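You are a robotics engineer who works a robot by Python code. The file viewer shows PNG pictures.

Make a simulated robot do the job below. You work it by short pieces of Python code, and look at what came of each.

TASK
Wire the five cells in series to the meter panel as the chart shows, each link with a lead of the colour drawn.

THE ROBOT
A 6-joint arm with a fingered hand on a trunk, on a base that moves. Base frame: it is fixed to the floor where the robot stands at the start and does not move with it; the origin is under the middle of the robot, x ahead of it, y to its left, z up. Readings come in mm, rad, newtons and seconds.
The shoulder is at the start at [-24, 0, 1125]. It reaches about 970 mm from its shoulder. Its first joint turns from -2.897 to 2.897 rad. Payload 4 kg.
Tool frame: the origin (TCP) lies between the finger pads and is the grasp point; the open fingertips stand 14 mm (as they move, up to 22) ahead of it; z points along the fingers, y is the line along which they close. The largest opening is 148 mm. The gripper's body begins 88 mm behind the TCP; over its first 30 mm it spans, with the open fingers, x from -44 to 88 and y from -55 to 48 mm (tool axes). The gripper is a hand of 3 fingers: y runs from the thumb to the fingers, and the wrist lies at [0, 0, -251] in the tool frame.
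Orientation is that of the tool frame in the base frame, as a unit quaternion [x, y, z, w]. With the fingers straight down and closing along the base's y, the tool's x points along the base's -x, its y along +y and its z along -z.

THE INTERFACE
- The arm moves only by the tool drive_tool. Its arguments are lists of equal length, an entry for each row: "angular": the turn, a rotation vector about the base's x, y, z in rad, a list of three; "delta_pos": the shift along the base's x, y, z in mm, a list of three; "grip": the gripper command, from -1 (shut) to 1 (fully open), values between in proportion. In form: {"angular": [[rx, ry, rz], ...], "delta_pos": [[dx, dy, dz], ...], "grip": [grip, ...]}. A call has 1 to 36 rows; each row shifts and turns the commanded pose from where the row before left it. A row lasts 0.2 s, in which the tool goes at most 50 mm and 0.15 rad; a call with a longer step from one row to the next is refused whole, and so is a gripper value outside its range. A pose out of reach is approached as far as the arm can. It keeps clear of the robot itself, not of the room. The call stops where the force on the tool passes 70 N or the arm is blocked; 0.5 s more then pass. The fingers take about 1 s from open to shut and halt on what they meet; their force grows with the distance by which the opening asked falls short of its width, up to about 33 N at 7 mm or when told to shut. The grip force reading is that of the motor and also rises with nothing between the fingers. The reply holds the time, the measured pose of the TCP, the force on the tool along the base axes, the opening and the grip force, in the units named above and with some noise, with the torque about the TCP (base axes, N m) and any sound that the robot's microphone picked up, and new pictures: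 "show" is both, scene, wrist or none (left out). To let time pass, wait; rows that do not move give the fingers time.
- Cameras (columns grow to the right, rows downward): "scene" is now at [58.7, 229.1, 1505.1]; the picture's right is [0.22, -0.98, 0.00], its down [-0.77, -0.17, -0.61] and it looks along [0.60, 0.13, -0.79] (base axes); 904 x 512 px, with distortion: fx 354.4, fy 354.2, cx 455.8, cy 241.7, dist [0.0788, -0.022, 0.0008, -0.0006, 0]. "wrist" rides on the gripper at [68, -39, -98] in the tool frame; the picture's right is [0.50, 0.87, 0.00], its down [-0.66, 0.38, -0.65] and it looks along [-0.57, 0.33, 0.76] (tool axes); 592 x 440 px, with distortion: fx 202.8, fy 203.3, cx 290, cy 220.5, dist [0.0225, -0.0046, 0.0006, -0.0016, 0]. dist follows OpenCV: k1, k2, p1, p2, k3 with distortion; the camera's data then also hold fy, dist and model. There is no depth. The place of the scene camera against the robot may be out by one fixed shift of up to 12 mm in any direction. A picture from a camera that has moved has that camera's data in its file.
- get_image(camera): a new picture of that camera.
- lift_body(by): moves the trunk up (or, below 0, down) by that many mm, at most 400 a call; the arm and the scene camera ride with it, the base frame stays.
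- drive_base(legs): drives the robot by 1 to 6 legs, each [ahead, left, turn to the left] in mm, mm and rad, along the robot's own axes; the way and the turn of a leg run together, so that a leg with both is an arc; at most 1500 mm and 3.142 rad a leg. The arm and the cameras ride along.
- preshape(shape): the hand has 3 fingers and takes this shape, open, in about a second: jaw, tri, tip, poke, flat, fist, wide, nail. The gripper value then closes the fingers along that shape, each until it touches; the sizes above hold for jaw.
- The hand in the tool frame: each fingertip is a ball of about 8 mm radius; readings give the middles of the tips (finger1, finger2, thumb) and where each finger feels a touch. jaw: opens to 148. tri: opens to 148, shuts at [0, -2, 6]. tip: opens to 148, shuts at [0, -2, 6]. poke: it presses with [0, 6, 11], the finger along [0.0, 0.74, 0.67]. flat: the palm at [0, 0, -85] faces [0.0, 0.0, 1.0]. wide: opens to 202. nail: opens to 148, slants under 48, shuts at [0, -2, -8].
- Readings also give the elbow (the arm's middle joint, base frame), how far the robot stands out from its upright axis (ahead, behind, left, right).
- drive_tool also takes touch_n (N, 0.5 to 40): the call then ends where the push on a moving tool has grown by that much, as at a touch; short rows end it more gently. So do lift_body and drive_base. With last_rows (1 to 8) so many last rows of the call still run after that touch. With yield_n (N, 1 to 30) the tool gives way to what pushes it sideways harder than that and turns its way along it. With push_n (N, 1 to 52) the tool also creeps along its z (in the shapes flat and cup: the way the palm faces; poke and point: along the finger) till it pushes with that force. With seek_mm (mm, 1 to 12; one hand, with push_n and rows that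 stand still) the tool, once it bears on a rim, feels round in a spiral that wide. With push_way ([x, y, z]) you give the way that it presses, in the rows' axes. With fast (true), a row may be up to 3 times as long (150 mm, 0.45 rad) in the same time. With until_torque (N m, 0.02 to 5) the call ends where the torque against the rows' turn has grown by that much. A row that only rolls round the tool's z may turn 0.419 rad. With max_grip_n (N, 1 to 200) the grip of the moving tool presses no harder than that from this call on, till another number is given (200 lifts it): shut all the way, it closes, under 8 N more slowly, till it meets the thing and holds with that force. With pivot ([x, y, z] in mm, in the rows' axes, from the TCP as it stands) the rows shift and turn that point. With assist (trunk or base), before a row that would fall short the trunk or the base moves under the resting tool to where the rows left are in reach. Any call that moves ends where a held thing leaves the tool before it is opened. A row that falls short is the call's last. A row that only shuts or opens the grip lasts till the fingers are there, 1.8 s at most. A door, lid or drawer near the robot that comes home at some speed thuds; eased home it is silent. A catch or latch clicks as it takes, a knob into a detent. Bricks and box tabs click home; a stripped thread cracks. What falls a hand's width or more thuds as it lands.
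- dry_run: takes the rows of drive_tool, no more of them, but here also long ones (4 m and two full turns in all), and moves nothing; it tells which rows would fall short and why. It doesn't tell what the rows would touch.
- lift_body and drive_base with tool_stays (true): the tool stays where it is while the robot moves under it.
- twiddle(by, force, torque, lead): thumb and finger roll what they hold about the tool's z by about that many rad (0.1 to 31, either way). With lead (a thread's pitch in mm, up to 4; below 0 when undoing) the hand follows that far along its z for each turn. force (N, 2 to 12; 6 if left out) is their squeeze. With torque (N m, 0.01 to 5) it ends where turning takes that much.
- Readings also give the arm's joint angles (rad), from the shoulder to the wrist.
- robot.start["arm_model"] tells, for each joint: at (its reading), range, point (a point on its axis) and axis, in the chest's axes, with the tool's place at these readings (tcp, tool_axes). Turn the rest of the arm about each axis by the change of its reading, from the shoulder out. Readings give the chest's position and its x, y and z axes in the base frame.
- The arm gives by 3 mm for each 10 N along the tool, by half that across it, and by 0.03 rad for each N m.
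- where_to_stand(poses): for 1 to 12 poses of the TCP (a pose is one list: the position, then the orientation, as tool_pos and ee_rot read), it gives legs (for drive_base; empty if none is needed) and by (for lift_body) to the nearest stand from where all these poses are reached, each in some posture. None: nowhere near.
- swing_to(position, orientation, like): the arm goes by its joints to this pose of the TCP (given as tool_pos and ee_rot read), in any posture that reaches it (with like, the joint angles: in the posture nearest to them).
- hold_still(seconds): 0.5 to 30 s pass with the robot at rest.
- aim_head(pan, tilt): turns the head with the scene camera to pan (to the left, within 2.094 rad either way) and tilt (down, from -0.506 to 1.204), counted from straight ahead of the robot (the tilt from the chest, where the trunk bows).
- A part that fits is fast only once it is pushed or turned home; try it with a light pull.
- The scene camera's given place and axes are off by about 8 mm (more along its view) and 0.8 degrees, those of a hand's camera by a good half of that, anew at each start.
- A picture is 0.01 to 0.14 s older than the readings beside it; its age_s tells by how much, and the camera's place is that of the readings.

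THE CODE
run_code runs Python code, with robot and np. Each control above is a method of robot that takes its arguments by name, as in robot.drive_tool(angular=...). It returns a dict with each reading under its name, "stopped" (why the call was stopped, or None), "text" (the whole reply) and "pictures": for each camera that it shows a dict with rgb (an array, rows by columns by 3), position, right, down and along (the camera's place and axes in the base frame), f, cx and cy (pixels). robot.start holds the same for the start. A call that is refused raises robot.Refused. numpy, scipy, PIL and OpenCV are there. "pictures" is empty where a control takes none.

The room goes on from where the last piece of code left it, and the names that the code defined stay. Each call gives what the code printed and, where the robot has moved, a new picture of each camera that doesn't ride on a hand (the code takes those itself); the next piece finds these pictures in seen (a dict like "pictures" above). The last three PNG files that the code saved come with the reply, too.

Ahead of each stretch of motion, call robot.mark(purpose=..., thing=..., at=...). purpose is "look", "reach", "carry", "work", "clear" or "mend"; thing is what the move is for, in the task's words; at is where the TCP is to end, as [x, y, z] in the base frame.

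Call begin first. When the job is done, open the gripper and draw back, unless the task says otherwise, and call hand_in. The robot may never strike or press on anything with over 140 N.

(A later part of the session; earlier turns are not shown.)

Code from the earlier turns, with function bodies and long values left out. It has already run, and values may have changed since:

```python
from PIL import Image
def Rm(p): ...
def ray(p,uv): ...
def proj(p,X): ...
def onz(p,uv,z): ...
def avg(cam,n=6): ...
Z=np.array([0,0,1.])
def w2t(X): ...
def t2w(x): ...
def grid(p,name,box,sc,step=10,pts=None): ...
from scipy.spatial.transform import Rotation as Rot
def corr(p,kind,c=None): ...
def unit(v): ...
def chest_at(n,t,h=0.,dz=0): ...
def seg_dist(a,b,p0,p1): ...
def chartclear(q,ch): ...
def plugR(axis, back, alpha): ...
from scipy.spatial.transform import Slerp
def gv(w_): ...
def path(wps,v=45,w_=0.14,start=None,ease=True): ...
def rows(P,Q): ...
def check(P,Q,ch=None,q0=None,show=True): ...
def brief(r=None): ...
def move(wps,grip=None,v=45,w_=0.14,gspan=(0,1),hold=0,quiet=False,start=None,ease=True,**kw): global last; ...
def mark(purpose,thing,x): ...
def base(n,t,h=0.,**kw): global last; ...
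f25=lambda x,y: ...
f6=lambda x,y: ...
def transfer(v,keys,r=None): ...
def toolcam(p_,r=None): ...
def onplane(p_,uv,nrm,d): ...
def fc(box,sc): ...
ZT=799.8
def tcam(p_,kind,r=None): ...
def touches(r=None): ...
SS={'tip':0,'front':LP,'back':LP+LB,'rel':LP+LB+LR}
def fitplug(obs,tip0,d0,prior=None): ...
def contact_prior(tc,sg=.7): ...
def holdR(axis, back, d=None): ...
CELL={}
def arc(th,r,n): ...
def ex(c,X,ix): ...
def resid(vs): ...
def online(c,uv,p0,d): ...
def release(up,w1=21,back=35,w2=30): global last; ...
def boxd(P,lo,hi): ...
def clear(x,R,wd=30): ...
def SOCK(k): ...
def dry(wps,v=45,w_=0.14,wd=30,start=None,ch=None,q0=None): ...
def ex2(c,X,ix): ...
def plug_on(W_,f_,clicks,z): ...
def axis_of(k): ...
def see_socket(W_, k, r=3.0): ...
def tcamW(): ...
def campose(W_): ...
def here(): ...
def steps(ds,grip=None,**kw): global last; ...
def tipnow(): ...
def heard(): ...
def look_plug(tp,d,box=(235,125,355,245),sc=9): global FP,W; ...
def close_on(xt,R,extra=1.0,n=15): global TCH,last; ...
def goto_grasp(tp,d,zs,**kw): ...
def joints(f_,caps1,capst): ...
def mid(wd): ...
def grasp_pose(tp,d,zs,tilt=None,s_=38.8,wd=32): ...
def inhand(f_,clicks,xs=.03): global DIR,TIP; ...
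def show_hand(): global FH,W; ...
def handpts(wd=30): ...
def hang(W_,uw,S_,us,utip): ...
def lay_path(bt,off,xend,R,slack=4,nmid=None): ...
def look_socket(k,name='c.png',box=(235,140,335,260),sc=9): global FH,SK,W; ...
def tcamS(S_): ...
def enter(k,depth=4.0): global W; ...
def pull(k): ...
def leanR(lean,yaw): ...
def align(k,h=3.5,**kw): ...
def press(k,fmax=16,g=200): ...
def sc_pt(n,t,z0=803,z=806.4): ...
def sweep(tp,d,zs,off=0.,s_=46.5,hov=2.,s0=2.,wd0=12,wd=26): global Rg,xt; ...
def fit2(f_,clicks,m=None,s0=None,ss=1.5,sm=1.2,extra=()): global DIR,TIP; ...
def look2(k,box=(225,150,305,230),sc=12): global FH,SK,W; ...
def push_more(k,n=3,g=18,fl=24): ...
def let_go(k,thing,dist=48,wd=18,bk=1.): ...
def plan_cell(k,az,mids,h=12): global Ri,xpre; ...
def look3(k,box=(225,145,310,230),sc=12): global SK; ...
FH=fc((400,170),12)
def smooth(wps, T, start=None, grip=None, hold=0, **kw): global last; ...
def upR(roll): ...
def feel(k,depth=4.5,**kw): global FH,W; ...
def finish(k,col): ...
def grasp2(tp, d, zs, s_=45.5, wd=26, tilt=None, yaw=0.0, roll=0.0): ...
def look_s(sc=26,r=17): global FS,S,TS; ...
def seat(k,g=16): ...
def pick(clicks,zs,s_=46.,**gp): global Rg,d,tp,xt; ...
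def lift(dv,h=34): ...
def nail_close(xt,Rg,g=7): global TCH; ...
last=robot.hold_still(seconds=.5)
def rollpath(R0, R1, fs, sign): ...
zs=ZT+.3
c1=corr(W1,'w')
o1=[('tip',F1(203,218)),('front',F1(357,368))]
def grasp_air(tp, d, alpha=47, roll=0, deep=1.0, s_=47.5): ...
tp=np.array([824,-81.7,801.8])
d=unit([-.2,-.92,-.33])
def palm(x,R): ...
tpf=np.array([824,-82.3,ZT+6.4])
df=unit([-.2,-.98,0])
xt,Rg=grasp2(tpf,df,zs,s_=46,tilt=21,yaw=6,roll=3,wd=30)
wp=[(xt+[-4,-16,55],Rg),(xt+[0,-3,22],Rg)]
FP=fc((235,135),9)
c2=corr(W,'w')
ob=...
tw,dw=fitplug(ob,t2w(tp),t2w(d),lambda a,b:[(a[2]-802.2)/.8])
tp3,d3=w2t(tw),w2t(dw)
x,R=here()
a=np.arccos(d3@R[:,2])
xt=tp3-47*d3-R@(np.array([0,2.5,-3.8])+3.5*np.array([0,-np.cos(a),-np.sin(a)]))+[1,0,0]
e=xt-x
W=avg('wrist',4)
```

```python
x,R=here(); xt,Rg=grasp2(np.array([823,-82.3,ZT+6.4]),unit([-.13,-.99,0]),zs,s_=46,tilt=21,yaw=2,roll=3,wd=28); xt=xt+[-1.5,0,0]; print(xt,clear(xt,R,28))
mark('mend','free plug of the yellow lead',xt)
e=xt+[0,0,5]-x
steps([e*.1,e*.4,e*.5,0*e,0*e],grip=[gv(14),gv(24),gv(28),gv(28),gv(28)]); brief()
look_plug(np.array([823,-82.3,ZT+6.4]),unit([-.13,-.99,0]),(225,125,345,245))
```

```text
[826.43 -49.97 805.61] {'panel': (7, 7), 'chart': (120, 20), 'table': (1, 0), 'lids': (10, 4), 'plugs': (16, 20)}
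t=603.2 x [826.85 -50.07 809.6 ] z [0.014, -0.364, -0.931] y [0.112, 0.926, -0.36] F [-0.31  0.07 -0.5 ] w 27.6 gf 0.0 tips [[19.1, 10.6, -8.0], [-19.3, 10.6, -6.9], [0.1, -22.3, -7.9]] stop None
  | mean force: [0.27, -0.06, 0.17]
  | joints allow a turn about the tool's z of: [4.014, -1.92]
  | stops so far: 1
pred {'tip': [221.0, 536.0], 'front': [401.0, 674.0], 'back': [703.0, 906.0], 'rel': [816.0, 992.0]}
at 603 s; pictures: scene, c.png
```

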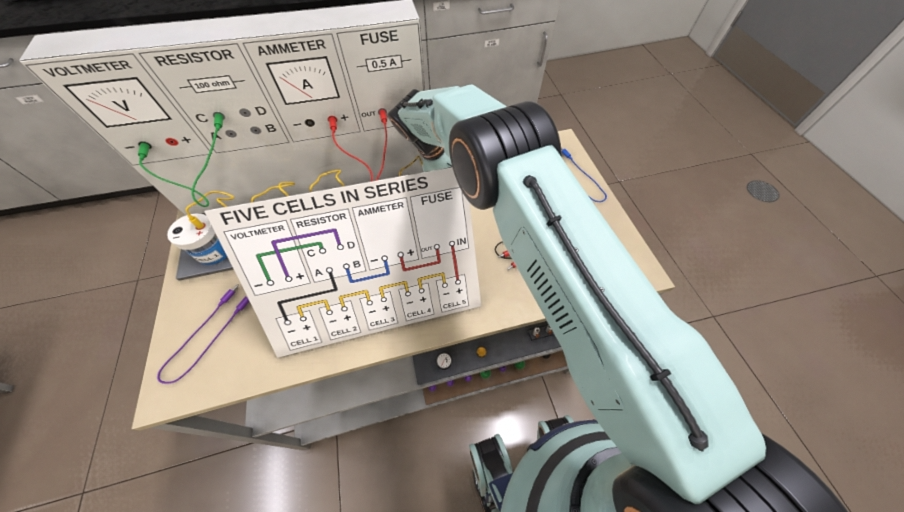

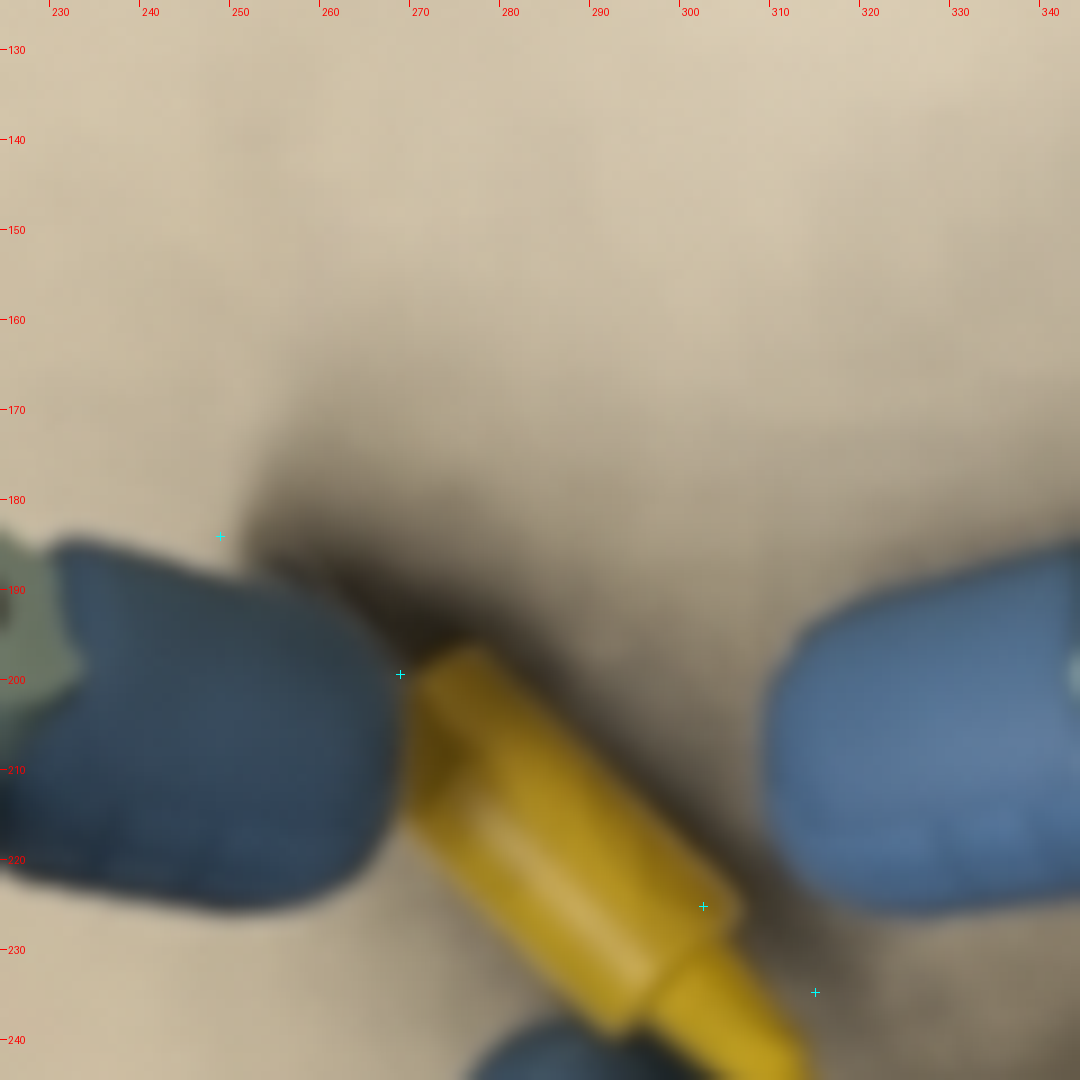

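```python
c=corr(W,'w'); pf=w2t(onz(c,FP(422,706),806.4))
for zb in (806.4,810,813.6,816,818):
    pb=w2t(onz(c,FP(680,972),zb)); print(zb,pf,pb,np.linalg.norm(pb-pf),unit(pf-pb))
x,R=campose(W); print([x+R@np.array(a) for a in last['fingertips']])
```

```text
806.4 [826.24 -64.63 806.4 ] [834.42 -39.52 806.4 ] 26.414166632421978 [-0.31 -0.95  0.  ]
810 [826.24 -64.63 806.4 ] [831.54 -39.7  810.  ] 25.744223233107185 [-0.21 -0.97 -0.14]
813.6 [826.24 -64.63 806.4 ] [828.65 -39.88 813.6 ] 25.89319541805731 [-0.09 -0.96 -0.28]
816 [826.24 -64.63 806.4 ] [826.73 -40.   816.  ] 26.443759809082483 [-0.02 -0.93 -0.36]
818 [826.24 -64.63 806.4 ] [825.13 -40.1  818.  ] 27.16173605441412 [ 0.04 -0.9  -0.43]
[array([807.7 , -35.96, 812.2 ]), array([845.86, -40.24, 813.19]), array([822.85, -68.39, 824.94])]
at 603 s; pictures: none, as the robot has not moved
```

```python
df=unit([-.1,-1,0]); tpf=np.array([826.2,-64.6,ZT+6.4])+15.5*df
xt,_=grasp2(tpf,df,zs,s_=46,tilt=21,yaw=0,roll=3,wd=28); xt=xt+[-1,0,0]; print(xt,clear(xt,R,28))
mark('reach','free plug of the yellow lead',xt)
nail_close(xt,R); show_hand()
```

```text
[827.12 -47.52 805.61] {'panel': (4, 7), 'chart': (121, 20), 'table': (1, 0), 'lids': (8, 4), 'plugs': (13, 20)}
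down [0.24 0.86 0.58] [-0.07  0.27  2.2 ] [None, None, [-0.7, -16.5, -0.7]]
closed [[11.7, 5.6, -10.4], [-11.7, 6.0, -11.3], [-0.3, -11.7, -12.4]] [[6.1, 3.4, -2.6], [-5.1, 6.1, -4.7], [0.5, -5.9, -5.3]] 7.3 [-0.13  1.72  6.5 ]
at 606 s; pictures: scene, c.png
```

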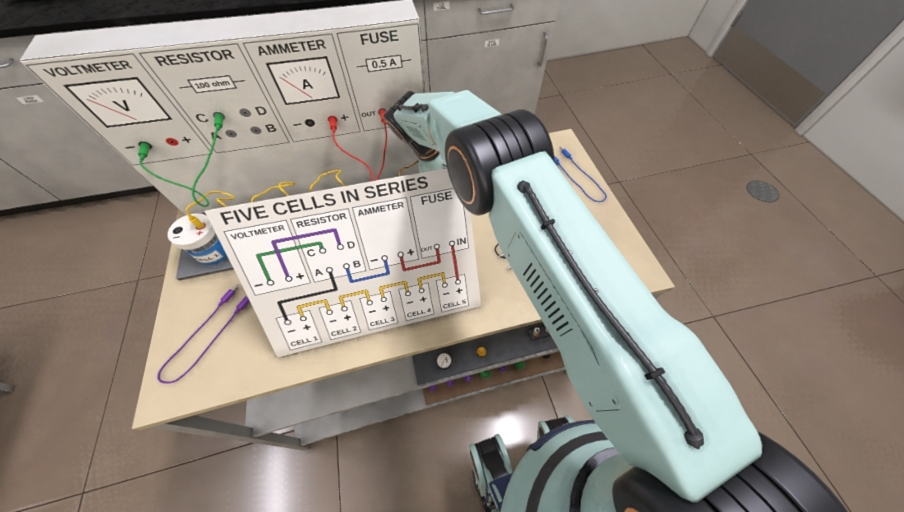

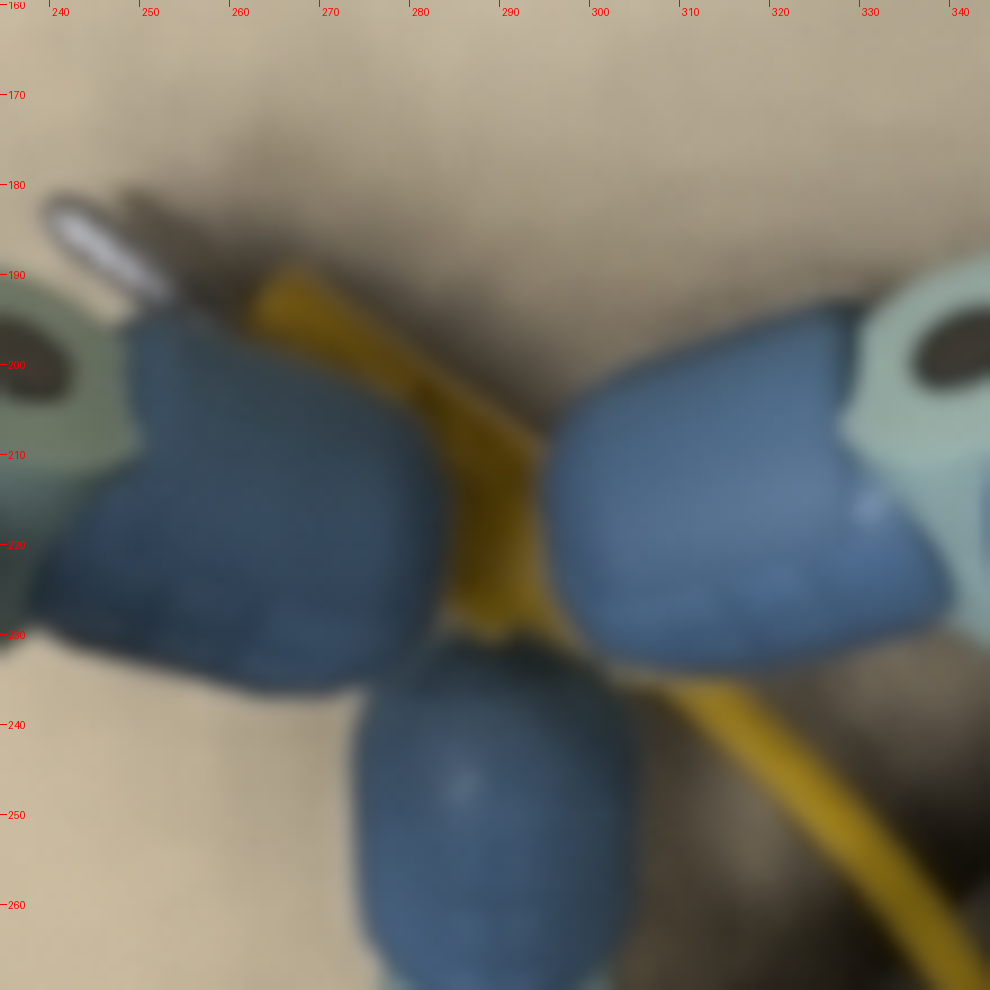

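```python
mark('carry','yellow plug to cell 4 +',CELL['4+']+[0,0,55])
lift((-4,-3),38)
```

```text
t=607.6 x [828.97 -45.04 820.  ] z [0.014, -0.364, -0.931] y [0.112, 0.926, -0.36] F [-0.82 -0.2  -0.2 ] w 7.2 gf 9.3 tips [[7.7, 3.0, -11.3], [-7.4, 3.6, -11.4], [0.9, -8.7, -11.3]] stop stopped in row 4: the held thing left the tool; the commanded pose is now the measured one
  | joints allow a turn about the tool's z of: [4.014, -1.92]
  | stops so far: 1
  | stopped in row 4: the held thing left the tool; the commanded pose is now the measured one
at 608 s; pictures: scene, c.png
```

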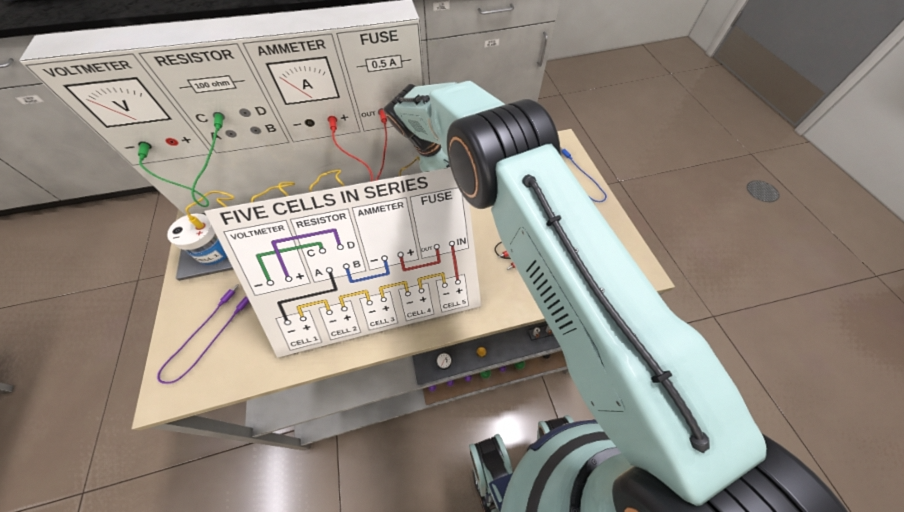

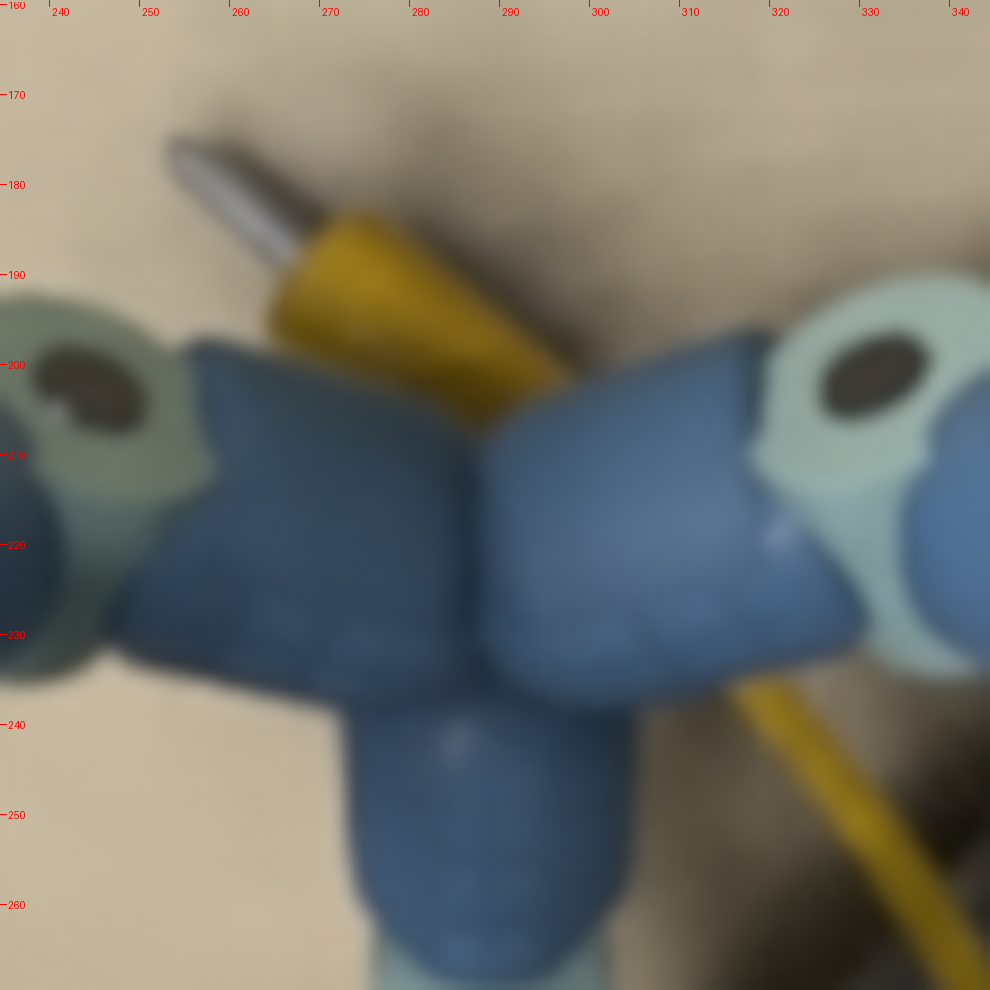

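```python
TW=tcamW(); x,R=here(); print(x)
def in_tool(uv,h):
    o,v=ray(TW,uv); up=R.T@Z; return o+v*((h-o@up)/(v@up))
for hz in (804,805.5):
    tp_=in_tool(FH(58,210),806.4-hz); fr=in_tool(FH(235,315),806.4-hz); d_=unit(tp_-fr); m=np.array([0,5.8,-10.8])
    print(hz,tp_,fr,np.linalg.norm(tp_-fr),d_,'s',(tp_-m)@d_,'off',tp_-d_*((tp_-m)@d_)-m)
c=corr(W,'w'); p0=w2t(onz(c,FH(178,152),801.8)); p1=w2t(onz(c,FH(312,272),806.3)); print(p0,p1,unit(p0-p1),np.linalg.norm(p0-p1))
```

```text
[827.45 -45.31 820.91]
804 [  0.66 -33.29  10.22] [  2.24 -20.7    5.28] 13.61583287363012 [-0.12 -0.92  0.36] s 43.696724559984425 off [5.73 1.31 5.17]
805.5 [ -0.38 -33.21  11.86] [  1.22 -20.43   6.84] 13.82604805604884 [-0.12 -0.92  0.36] s 44.33595844257907 off [4.76 1.98 6.57]
[827.84 -81.05 801.8 ] [827.9 -66.7 806.3] [-0.   -0.95 -0.3 ] 15.03275943370258
at 608 s; pictures: none, as the robot has not moved
```

```python
df=unit([-.04,-1,0]); tpf=np.array([827.9,-66.7,ZT+6.4])+15.5*df
for ti in (21,23,25):
    xt,Rg=grasp2(tpf,df,zs,s_=50.5,tilt=ti,yaw=0,roll=2,wd=18); print(ti,xt,clear(xt,Rg,18),palm(xt,Rg),clear(xt+[0,2,-1],Rg,10))
```

```text
21 [829.03 -42.71 804.23] {'panel': (2, 7), 'chart': (121, 20), 'table': (1, 0), 'lids': (5, 4), 'plugs': (10, 20)} 6 {'panel': (4, 7), 'chart': (122, 20), 'table': (1, 0), 'lids': (3, 4), 'plugs': (8, 20)}
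23 [829.01 -42.87 804.61] {'panel': (2, 7), 'chart': (122, 20), 'table': (1, 0), 'lids': (3, 4), 'plugs': (3, 20)} 3 {'panel': (4, 7), 'chart': (122, 20), 'table': (1, 0), 'lids': (1, 4), 'plugs': (1, 20)}
25 [828.99 -43.02 805.  ] {'panel': (2, 7), 'chart': (123, 20), 'table': (1, 0), 'lids': (0, 4), 'plugs': (-4, 20)} 0 {'panel': (4, 7), 'chart': (123, 20), 'table': (1, 0), 'lids': (-2, 4), 'plugs': (-6, 20)}
at 608 s; pictures: none, as the robot has not moved
```

```python
x,R=here(); xl,_=grasp2(tpf,df,zs,s_=49.5,tilt=21,yaw=0,roll=3,wd=17); xl=xl+[-1.5,0,9]; print(xl,clear(xl,R,17))
mark('mend','free plug of the yellow lead',xl+[-3,-7,-9]); e=xl-x
steps([0*e,e*[1,1,0],e*[0,0,1],0*e],grip=[gv(10),gv(17),gv(17),gv(17)]); brief()
W=avg('wrist',5); FP=fc((225,135),9); grid(W,'c.png',(225,135,345,255),9,10,proj(corr(W,'w'),t2w(np.array([p0+unit([0,.955,.295])*s_ for s_ in SS.values()]))))
```

```text
[827.59 -43.48 813.38] {'panel': (4, 7), 'chart': (121, 20), 'table': (10, 0), 'lids': (4, 4), 'plugs': (14, 20)}
t=609.2 x [828.29 -42.29 812.7 ] z [0.014, -0.364, -0.931] y [0.112, 0.926, -0.36] F [0.02 0.22 0.4 ] w 17.0 gf 0.0 tips [[14.0, 8.0, -9.3], [-14.2, 8.3, -8.4], [-0.5, -16.7, -7.7]] stop None
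  | joints allow a turn about the tool's z of: [4.014, -1.92]
  | stops so far: 1
at 609 s; pictures: scene, c.png
```

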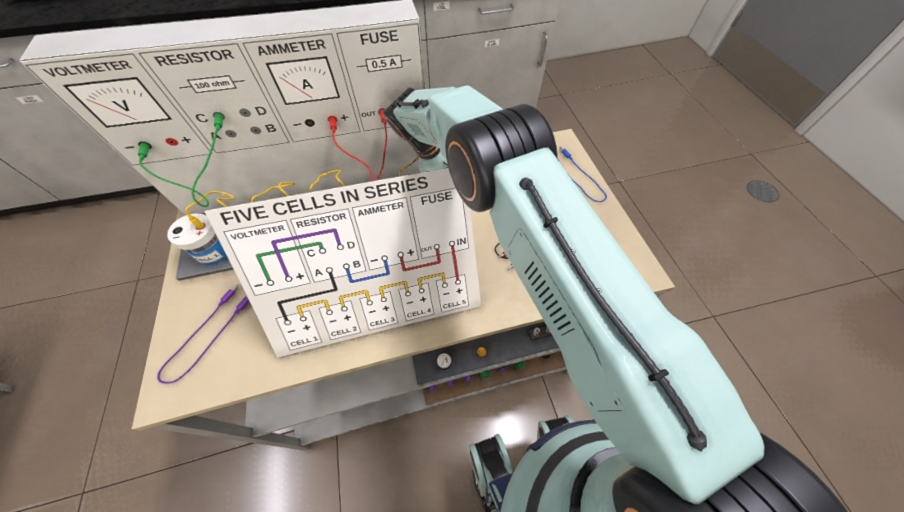

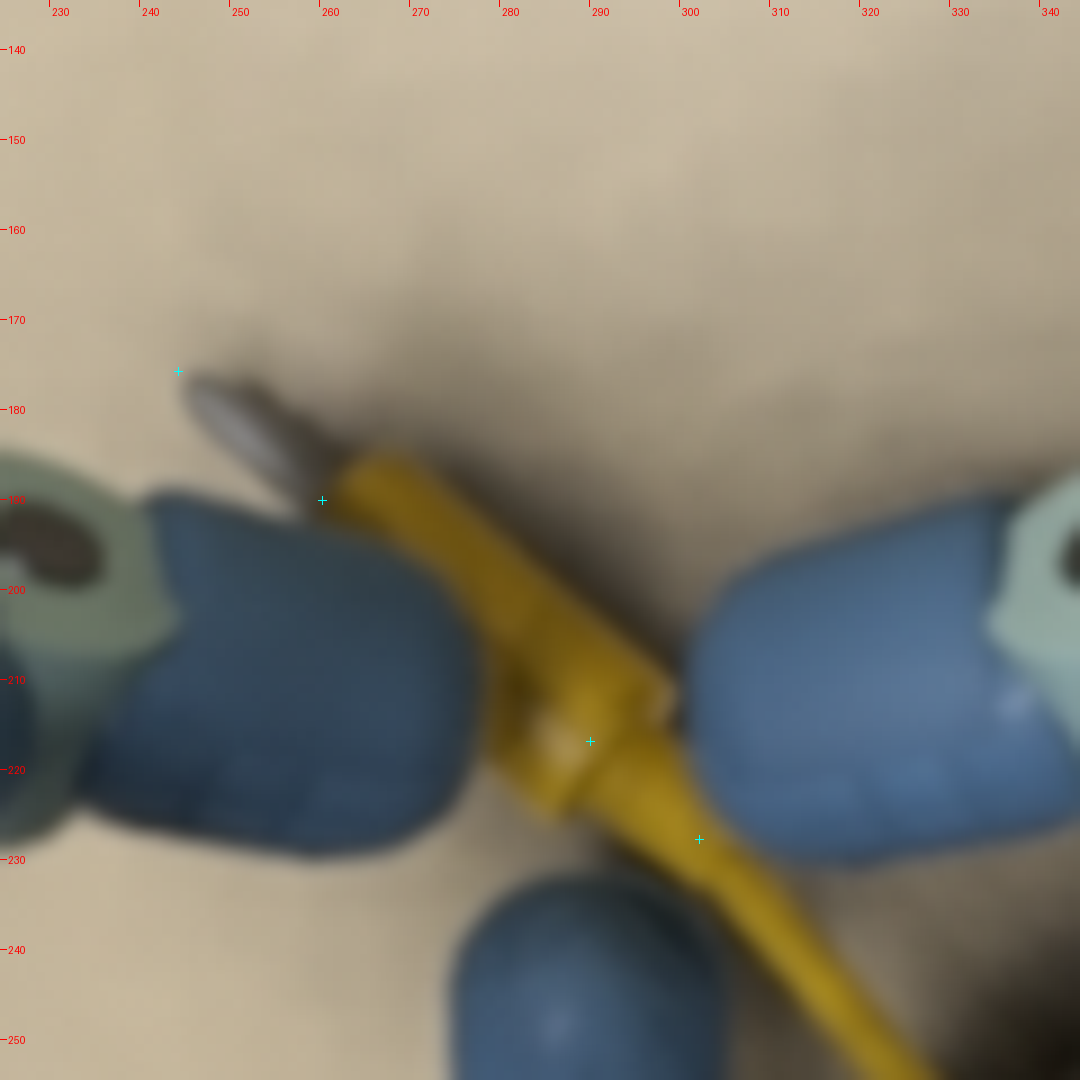

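```python
steps([np.array([-.4,-.2,-1.5])]*3+[np.array([0,0,-1.4])]*3+[0*Z]*2); brief()
F=w2t(last['force'])[2]; ex=max(0,(6-F)*.35)
if ex>.3: steps([-Z*ex/2]*2+[0*Z]*2); brief()
dd=R@np.array([0,2.2,0])/2
steps([dd,dd,0*dd,0*dd],grip=[gv(12),gv(7.5),gv(7.5),gv(7.5)],max_grip_n=7); brief(); show_hand()
```

```text
t=611.0 x [828.84 -43.33 807.4 ] z [0.014, -0.364, -0.931] y [0.112, 0.926, -0.36] F [-0.48 -0.99  7.7 ] w 18.4 gf 0.0 tips [[14.0, 8.0, -9.3], [-14.2, 8.3, -8.4], [0.3, -16.9, -9.4]] stop None
  | mean force: [0.55, -0.29, 7.63]
  | touch: [-, -, [-1.4, -11.0, -0.4]]
  | joints allow a turn about the tool's z of: [4.014, -1.92]
  | stops so far: 1
t=612.0 x [827.54 -41.02 806.5 ] z [0.015, -0.364, -0.931] y [0.113, 0.926, -0.36] F [ 0.53 -0.09  6.4 ] w 14.9 gf 7.0 tips [[9.9, 4.9, -11.4], [-11.1, 5.9, -9.9], [-0.4, -12.3, -12.9]] stop None
  | mean force: [1.48, 0.26, 6.71]
  | touch: [[2.4, 5.9, -3.8], [-5.1, 5.5, -3.5], [-0.7, -6.1, -4.3]]
  | joints allow a turn about the tool's z of: [4.014, -1.92]
  | stops so far: 1
at 612 s; pictures: scene, c.png
```

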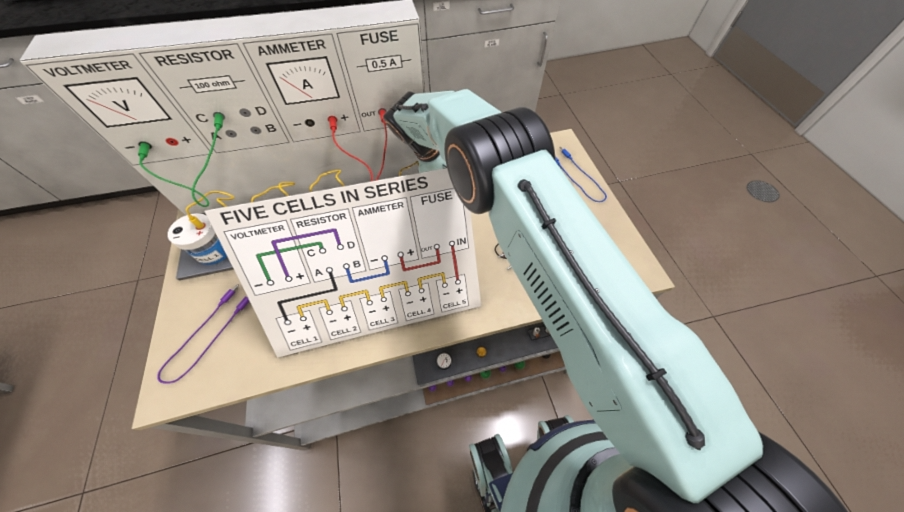

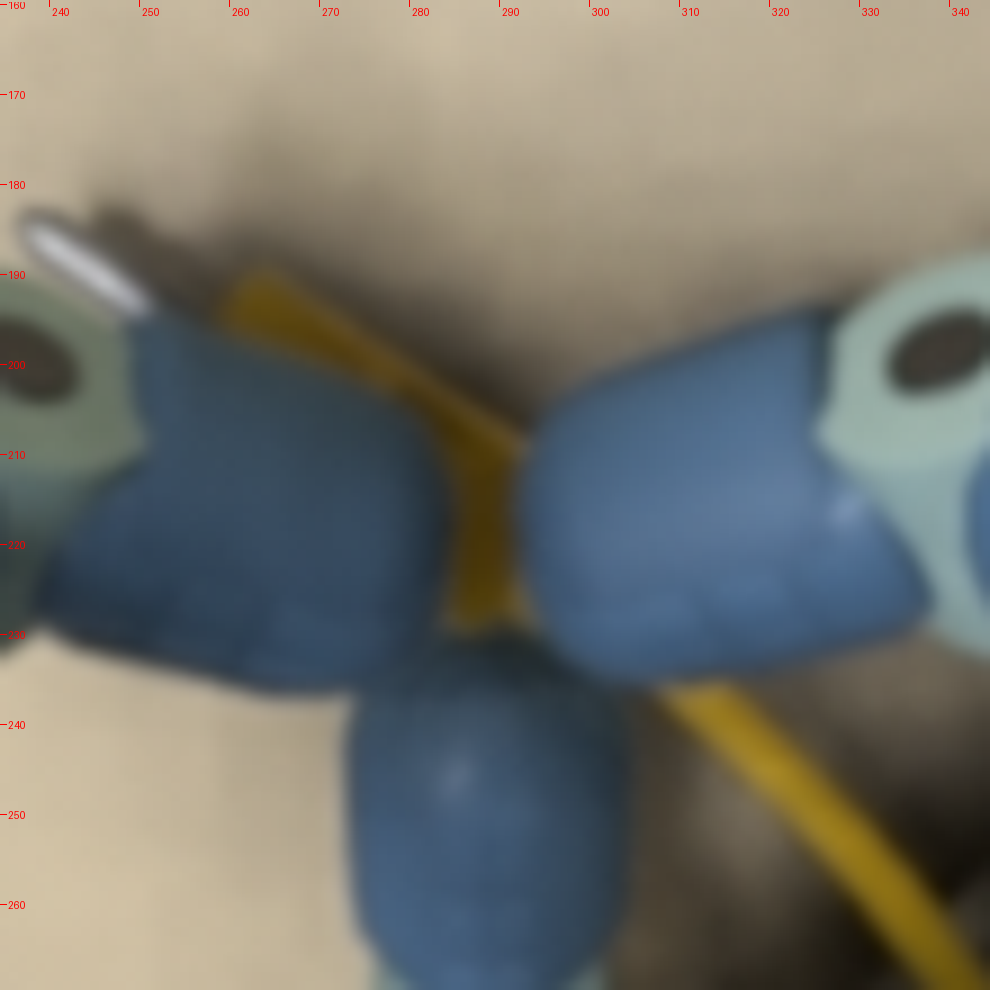

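```python
x,R=here(); th=np.array([0,-16.7,-8.5]); P0=x+R@th
for sl,ti in ((16,30),(20,30),(20,31.5),(24,31.5)):
    _,R2=grasp2(tpf,unit([-.05,-1,0]),zs,tilt=ti,yaw=2,roll=2); x2=P0+[-1,-sl,0]-R2@th
    print(sl,ti,x2,R2[:,2],clear(x2,R2,17),palm(x2,R2),[round(float((x2+R2@np.array([sg*14,8,-8.3]))[2]),1) for sg in (1,-1)])
```

```text
16 30 [824.88 -59.06 805.21] [ 0.02 -0.5  -0.87] {'panel': (13, 7), 'chart': (119, 20), 'table': (0, 1), 'lids': (9, 4), 'plugs': (-5, 20)} -1 [807.9, 808.9]
20 30 [824.88 -63.06 805.21] [ 0.02 -0.5  -0.87] {'panel': (14, 9), 'chart': (119, 20), 'table': (0, 1), 'lids': (12, 17), 'plugs': (-2, 20)} 2 [807.9, 808.9]
20 31.5 [824.88 -63.48 804.95] [ 0.02 -0.52 -0.85] {'panel': (14, 9), 'chart': (120, 20), 'table': (-1, 1), 'lids': (10, 18), 'plugs': (-6, 20)} -1 [807.4, 808.3]
24 31.5 [824.88 -67.48 804.95] [ 0.02 -0.52 -0.85] {'panel': (14, 9), 'chart': (120, 20), 'table': (-1, 1), 'lids': (12, 18), 'plugs': (-4, 20)} 3 [807.4, 808.3]
at 612 s; pictures: none, as the robot has not moved
```

```python
for sl,ti,ya in ((20,27.5,4),(22,27.5,5),(22,28.5,6),(24,28.5,6)):
    _,R2=grasp2(tpf,unit([-.05,-1,0]),zs,tilt=ti,yaw=ya,roll=2); x2=P0+[-1,-sl,0]-R2@th
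    print(sl,ti,ya,x2,R2[:,2],clear(x2,R2,17),palm(x2,R2),[round(float((x2+R2@np.array([sg*14,8,-8.3]))[2]),1) for sg in (1,-1)])
```

```text
20 27.5 4 [824.49 -62.37 805.67] [ 0.04 -0.46 -0.89] {'panel': (16, 7), 'chart': (113, 20), 'table': (1, 0), 'lids': (14, 17), 'plugs': (8, 20)} 5 [808.8, 809.8]
22 27.5 5 [824.3  -64.37 805.67] [ 0.05 -0.46 -0.89] {'panel': (18, 7), 'chart': (111, 20), 'table': (1, 0), 'lids': (16, 17), 'plugs': (12, 20)} 6 [808.8, 809.8]
22 28.5 6 [824.13 -64.63 805.48] [ 0.06 -0.47 -0.88] {'panel': (18, 7), 'chart': (109, 20), 'table': (1, 0), 'lids': (14, 17), 'plugs': (10, 20)} 4 [808.5, 809.4]
24 28.5 6 [824.13 -66.63 805.48] [ 0.06 -0.47 -0.88] {'panel': (19, 7), 'chart': (109, 20), 'table': (1, 0), 'lids': (16, 17), 'plugs': (12, 20)} 5 [808.5, 809.4]
at 612 s; pictures: none, as the robot has not moved
```

```python
_,R2=grasp2(tpf,unit([-.05,-1,0]),zs,tilt=28.5,yaw=5,roll=1.5); x2=P0+[-1,-22,.5]-R2@th
Rm_=Slerp([0,1],Rot.from_matrix([R,R2]))([.3]).as_matrix()[0]; xm=P0+[-.5,-13,.5]-Rm_@th
steps([0*Z],grip=[gv(17)])
move([(xm,Rm_),(x2,R2)],v=4,w_=.04,start=(x,R),ease=False,hold=2)
look_plug(tpf+[-1,-22,0],unit([-.05,-1,0]),(225,135,345,255))
Image.fromarray(W['rgb']).resize((1480,1100),Image.BICUBIC).save('w.png')
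```

```text
t=615.8 x [824.38 -64.01 805.7 ] z [0.036, -0.471, -0.882] y [-0.019, 0.882, -0.472] F [-0.85  2.85  8.6 ] w 17.1 gf 0.1 tips [[13.1, 7.1, -8.8], [-13.9, 7.2, -8.3], [0.6, -17.3, -7.8]] stop None
  | mean force: [-0.84, 2.16, 7.7]
  | touch: [[31.6, 21.9, -7.5], [-13.1, 11.2, -3.2], -]
  | joints allow a turn about the tool's z of: [4.014, -1.92]
  | stops so far: 1
pred {'tip': [119.0, 388.0], 'front': [280.0, 543.0], 'back': [555.0, 809.0], 'rel': [660.0, 910.0]}
at 616 s; pictures: scene, c.png, w.png
```

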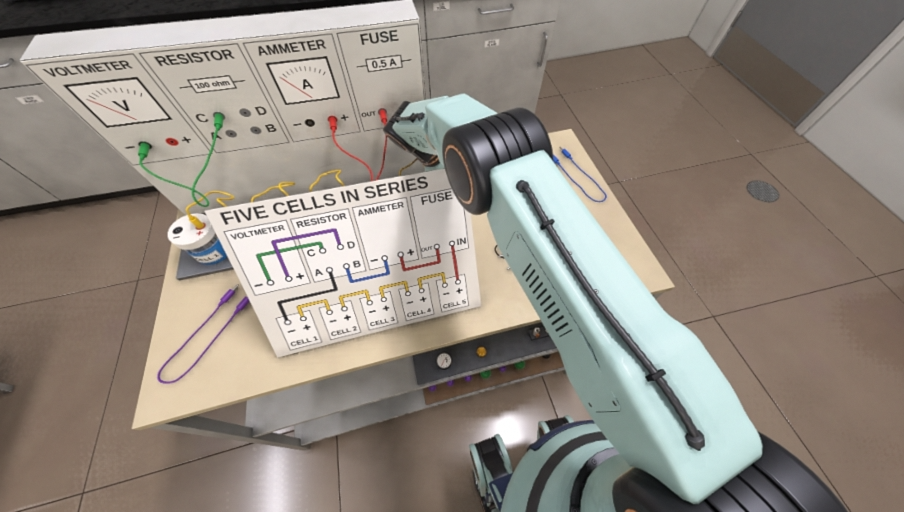

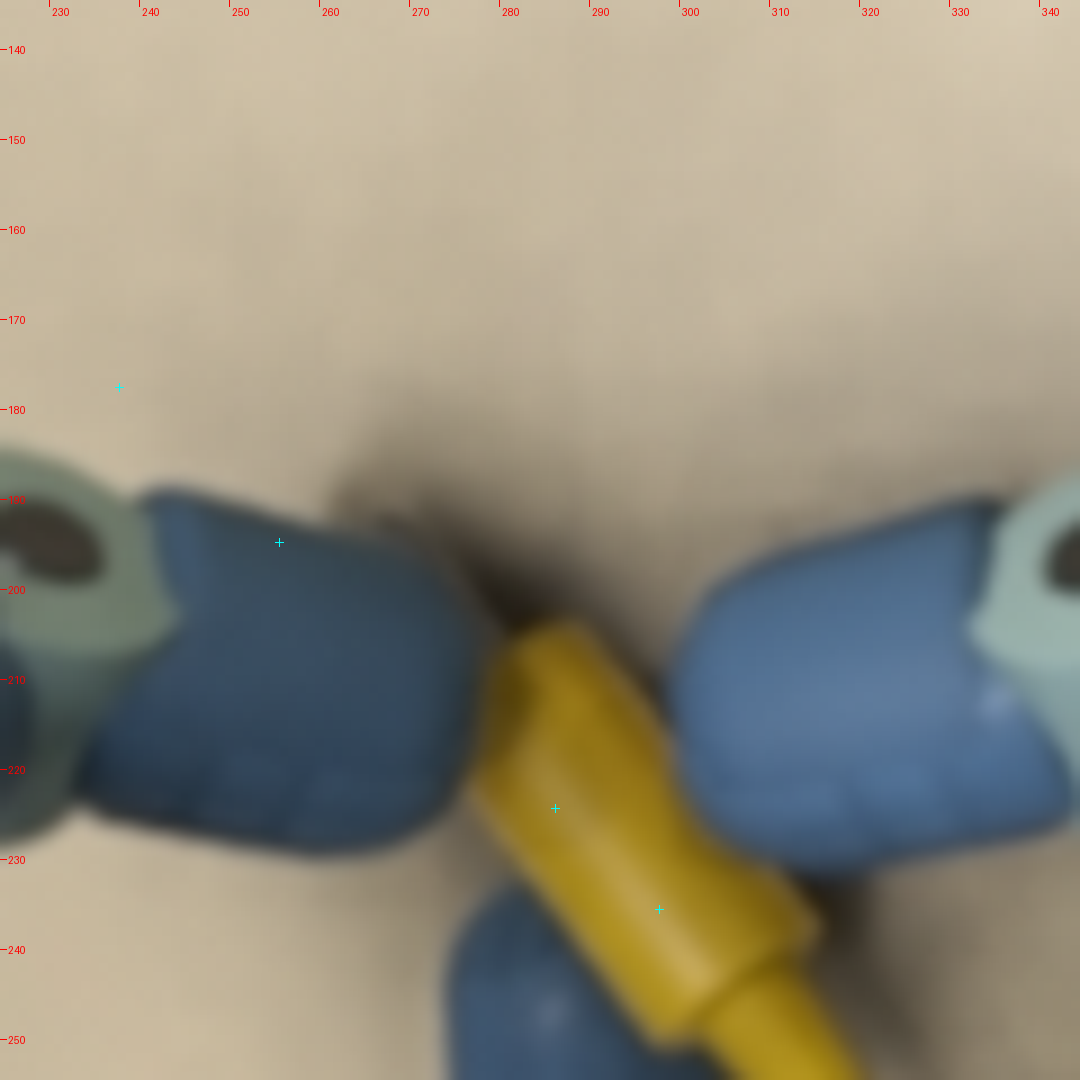

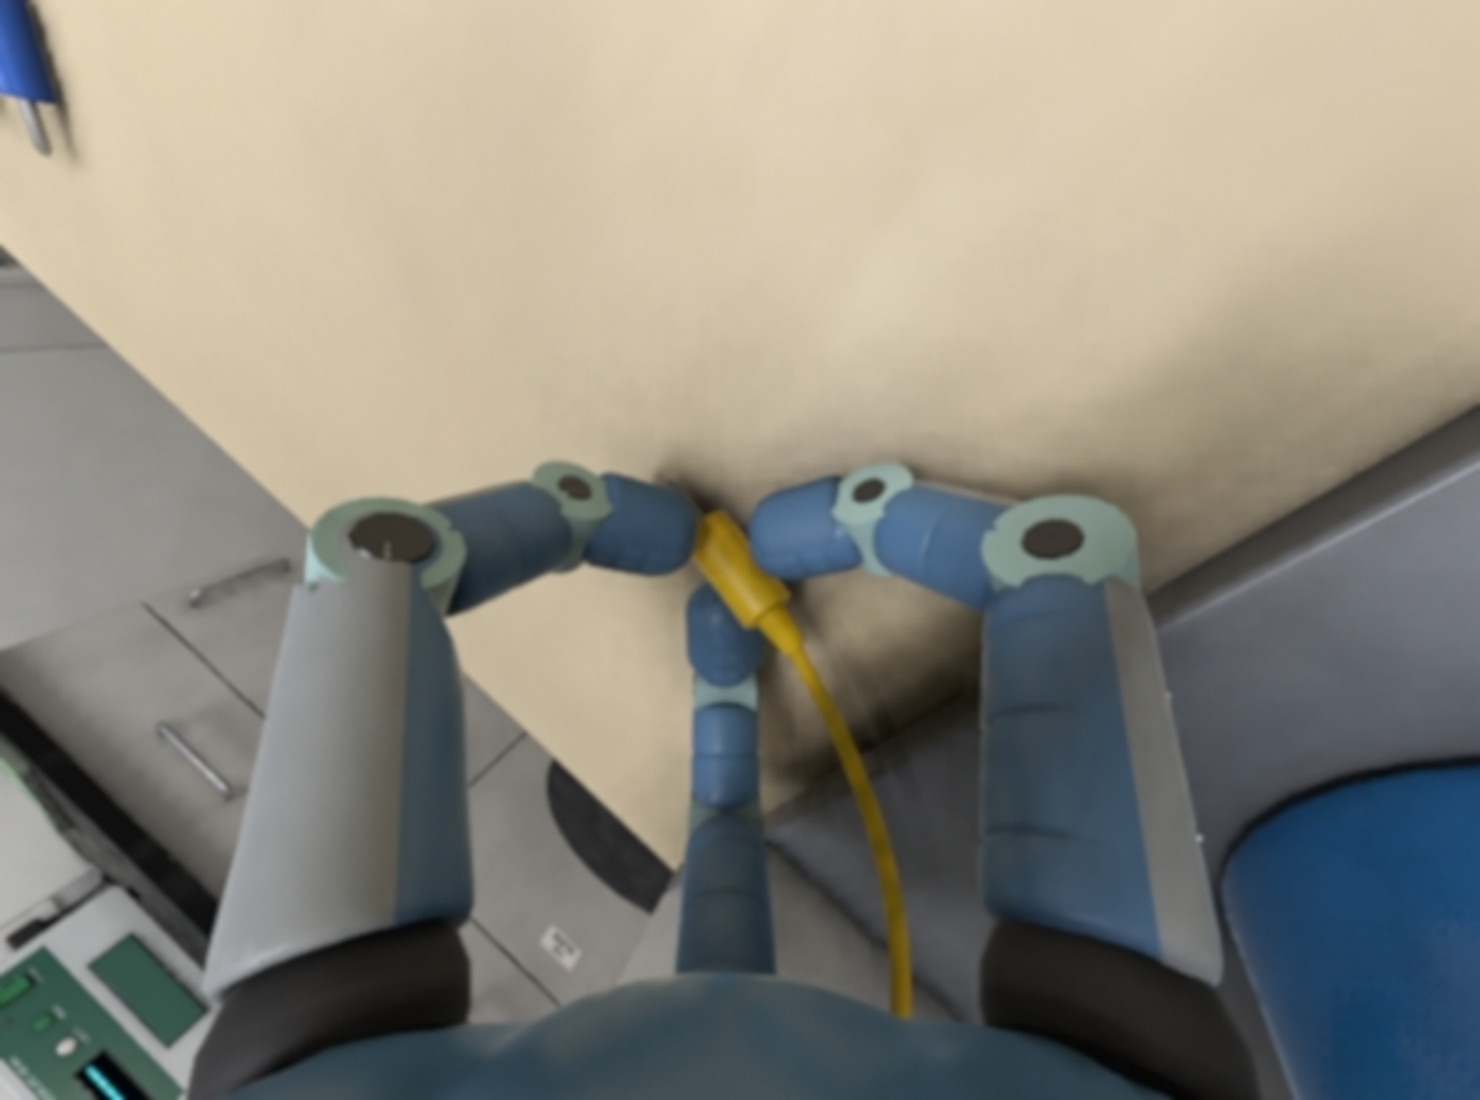

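```python
x,R=here(); _,R3=grasp2(tpf,unit([-.04,-1,0]),zs,tilt=22.5,yaw=1,roll=3); x3=np.array([827.5,-44.5,813.5]); print(clear(x3,R3,17),palm(x3,R3))
mark('mend','free plug of the yellow lead',x3)
steps([Z*2,Z*2],grip=[gv(22),gv(25)])
move([(x+[1,6,6],R),(x3,R3)],v=6,w_=.05,start=(x+[0,0,2],R),ease=False,hold=2)
W=avg('wrist',6); FP=fc((225,135),9); grid(W,'c.png',(225,135,345,255),9,10,proj(corr(W,'w'),t2w(np.array([p0+unit([0,.955,.295])*s_ for s_ in SS.values()]))))
```

```text
{'panel': (5, 7), 'chart': (114, 20), 'table': (10, 0), 'lids': (5, 4), 'plugs': (13, 20)} 5
t=618.3 x [829.89 -45.83 812.6 ] z [0.04, -0.387, -0.921] y [0.032, 0.922, -0.386] F [-1.87 -0.39 -1.  ] w 25.9 gf 0.0 tips [[17.6, 11.0, -8.0], [-17.0, 10.4, -7.9], [0.3, -20.7, -6.7]] stop None
  | mean force: [-0.85, -0.95, -0.55]
  | touch: [-, [-60.2, 33.2, -43.4], -]
  | joints allow a turn about the tool's z of: [4.014, -1.92]
  | stops so far: 1
at 618 s; pictures: scene, c.png
```

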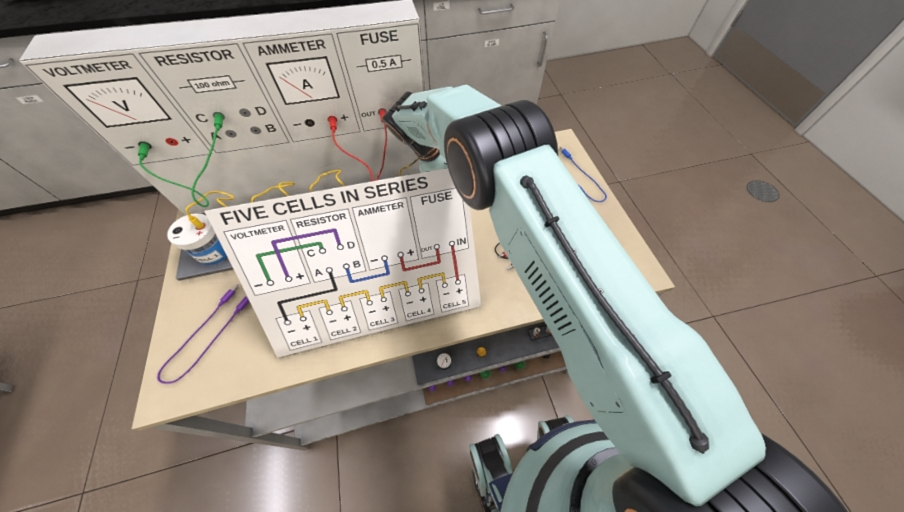

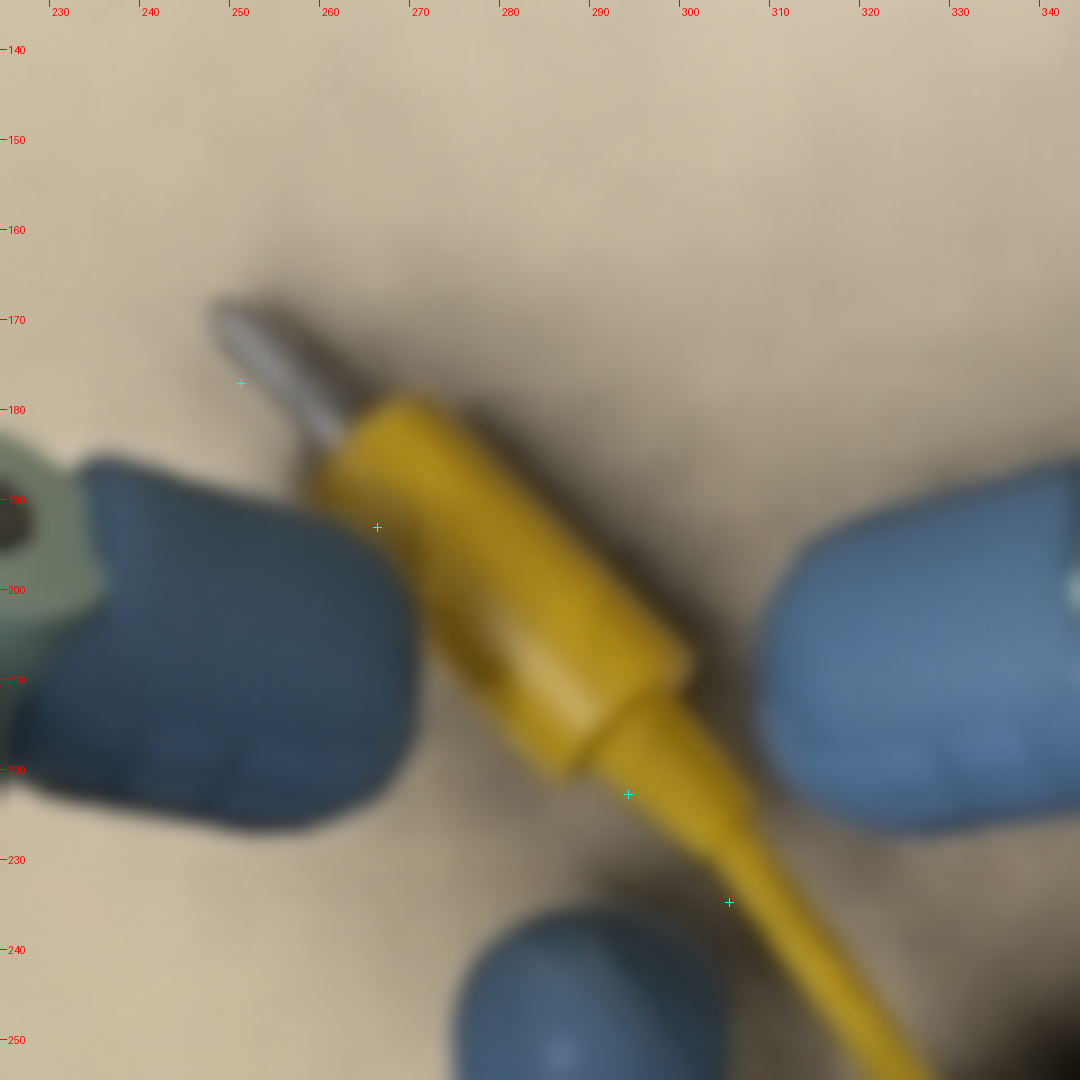

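```python
c2=corr(W,'w'); ob=[(c2,k,FP(*a),.5) for k,a in {'tip':(222,312),'front':(362,447),'back':(628,722),'rel':(732,830)}.items()]
x,R=campose(W); print(x,[x+R@np.array(a) for a in last['fingertips']])
for tl in (10,16,20,24):
    tw,dw=fitplug(ob,t2w(p0),t2w(unit([0,-.95,-.3])),lambda a,b:[(a[2]-max(801.8,806.2-15.5*np.sin(np.radians(tl))))/.5,(b[2]+np.sin(np.radians(tl)))/.003]); tp3,d3=w2t(tw),w2t(dw); print(tl,tp3,d3,'relief',tp3-47.5*d3)
```

```text
[827.36 -45.76 812.66] [array([809.85, -32.24, 814.91]), array([844.38, -33.4 , 816.77]), array([826.09, -62.25, 826.8 ])]
tip [747.86 353.76 802.98] dir [0.45, -0.876, -0.174] alpha 100.0 res [-1.9 -2.   0.6  1.9  0.6  0.6  0.4 -0.2  0.  -1.  -0.2] sd [0.38 0.21 0.43]
10 [822.95 -84.82 802.98] [-0.07 -0.98 -0.17] relief [826.24 -38.16 811.25]
tip [748.01 354.4  802.16] dir [0.499, -0.822, -0.276] alpha 106.0 res [ 0.2 -0.7  0.6  1.5 -0.5 -0.4 -0.2 -0.5  0.   0.5  0. ] sd [0.37 0.21 0.43]
16 [823.41 -84.35 802.16] [ 0.   -0.96 -0.28] relief [823.38 -38.69 815.25]
tip [747.37 354.82 802.53] dir [0.525, -0.78, -0.341] alpha 109.9 res [ 1.7  0.1  0.8  1.2 -1.2 -1.  -0.7 -0.6  0.   1.5  0.3] sd [0.36 0.21 0.43]
20 [823.08 -83.66 802.53] [ 0.05 -0.94 -0.34] relief [820.92 -39.06 818.73]
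tip [746.4  355.3  803.18] dir [0.546, -0.734, -0.404] alpha 113.8 res [ 3.6  0.9  1.2  1.  -2.1 -1.6 -1.5 -0.8  0.   2.8  0.9] sd [0.35 0.21 0.43]
24 [822.5  -82.75 803.18] [ 0.09 -0.91 -0.4 ] relief [818.39 -39.49 822.37]
at 618 s; pictures: none, as the robot has not moved
```

```python
e=np.array([-3.4,-1.5,-1.])
steps([e*.6,e*.4,0*e,0*e,0*e,0*e],grip=[gv(22),gv(18),gv(14),gv(10),gv(6),gv(6)],max_grip_n=7); brief(); TCH=[]; show_hand()
```

```text
t=620.8 x [824.69 -46.89 813.1 ] z [0.039, -0.389, -0.92] y [0.034, 0.921, -0.388] F [-0.36 -0.6   1.  ] w 9.6 gf 6.9 tips [[11.4, 6.5, -8.9], [-9.6, 4.9, -9.0], [-0.2, -10.1, -10.5]] stop None
  | mean force: [0.04, 0.16, 0.16]
  | touch: [[4.2, 6.9, -1.8], [-2.8, 5.5, -2.5], [0.7, -4.8, -2.6]]
  | joints allow a turn about the tool's z of: [4.014, -1.92]
  | stops so far: 1
at 621 s; pictures: scene, c.png
```

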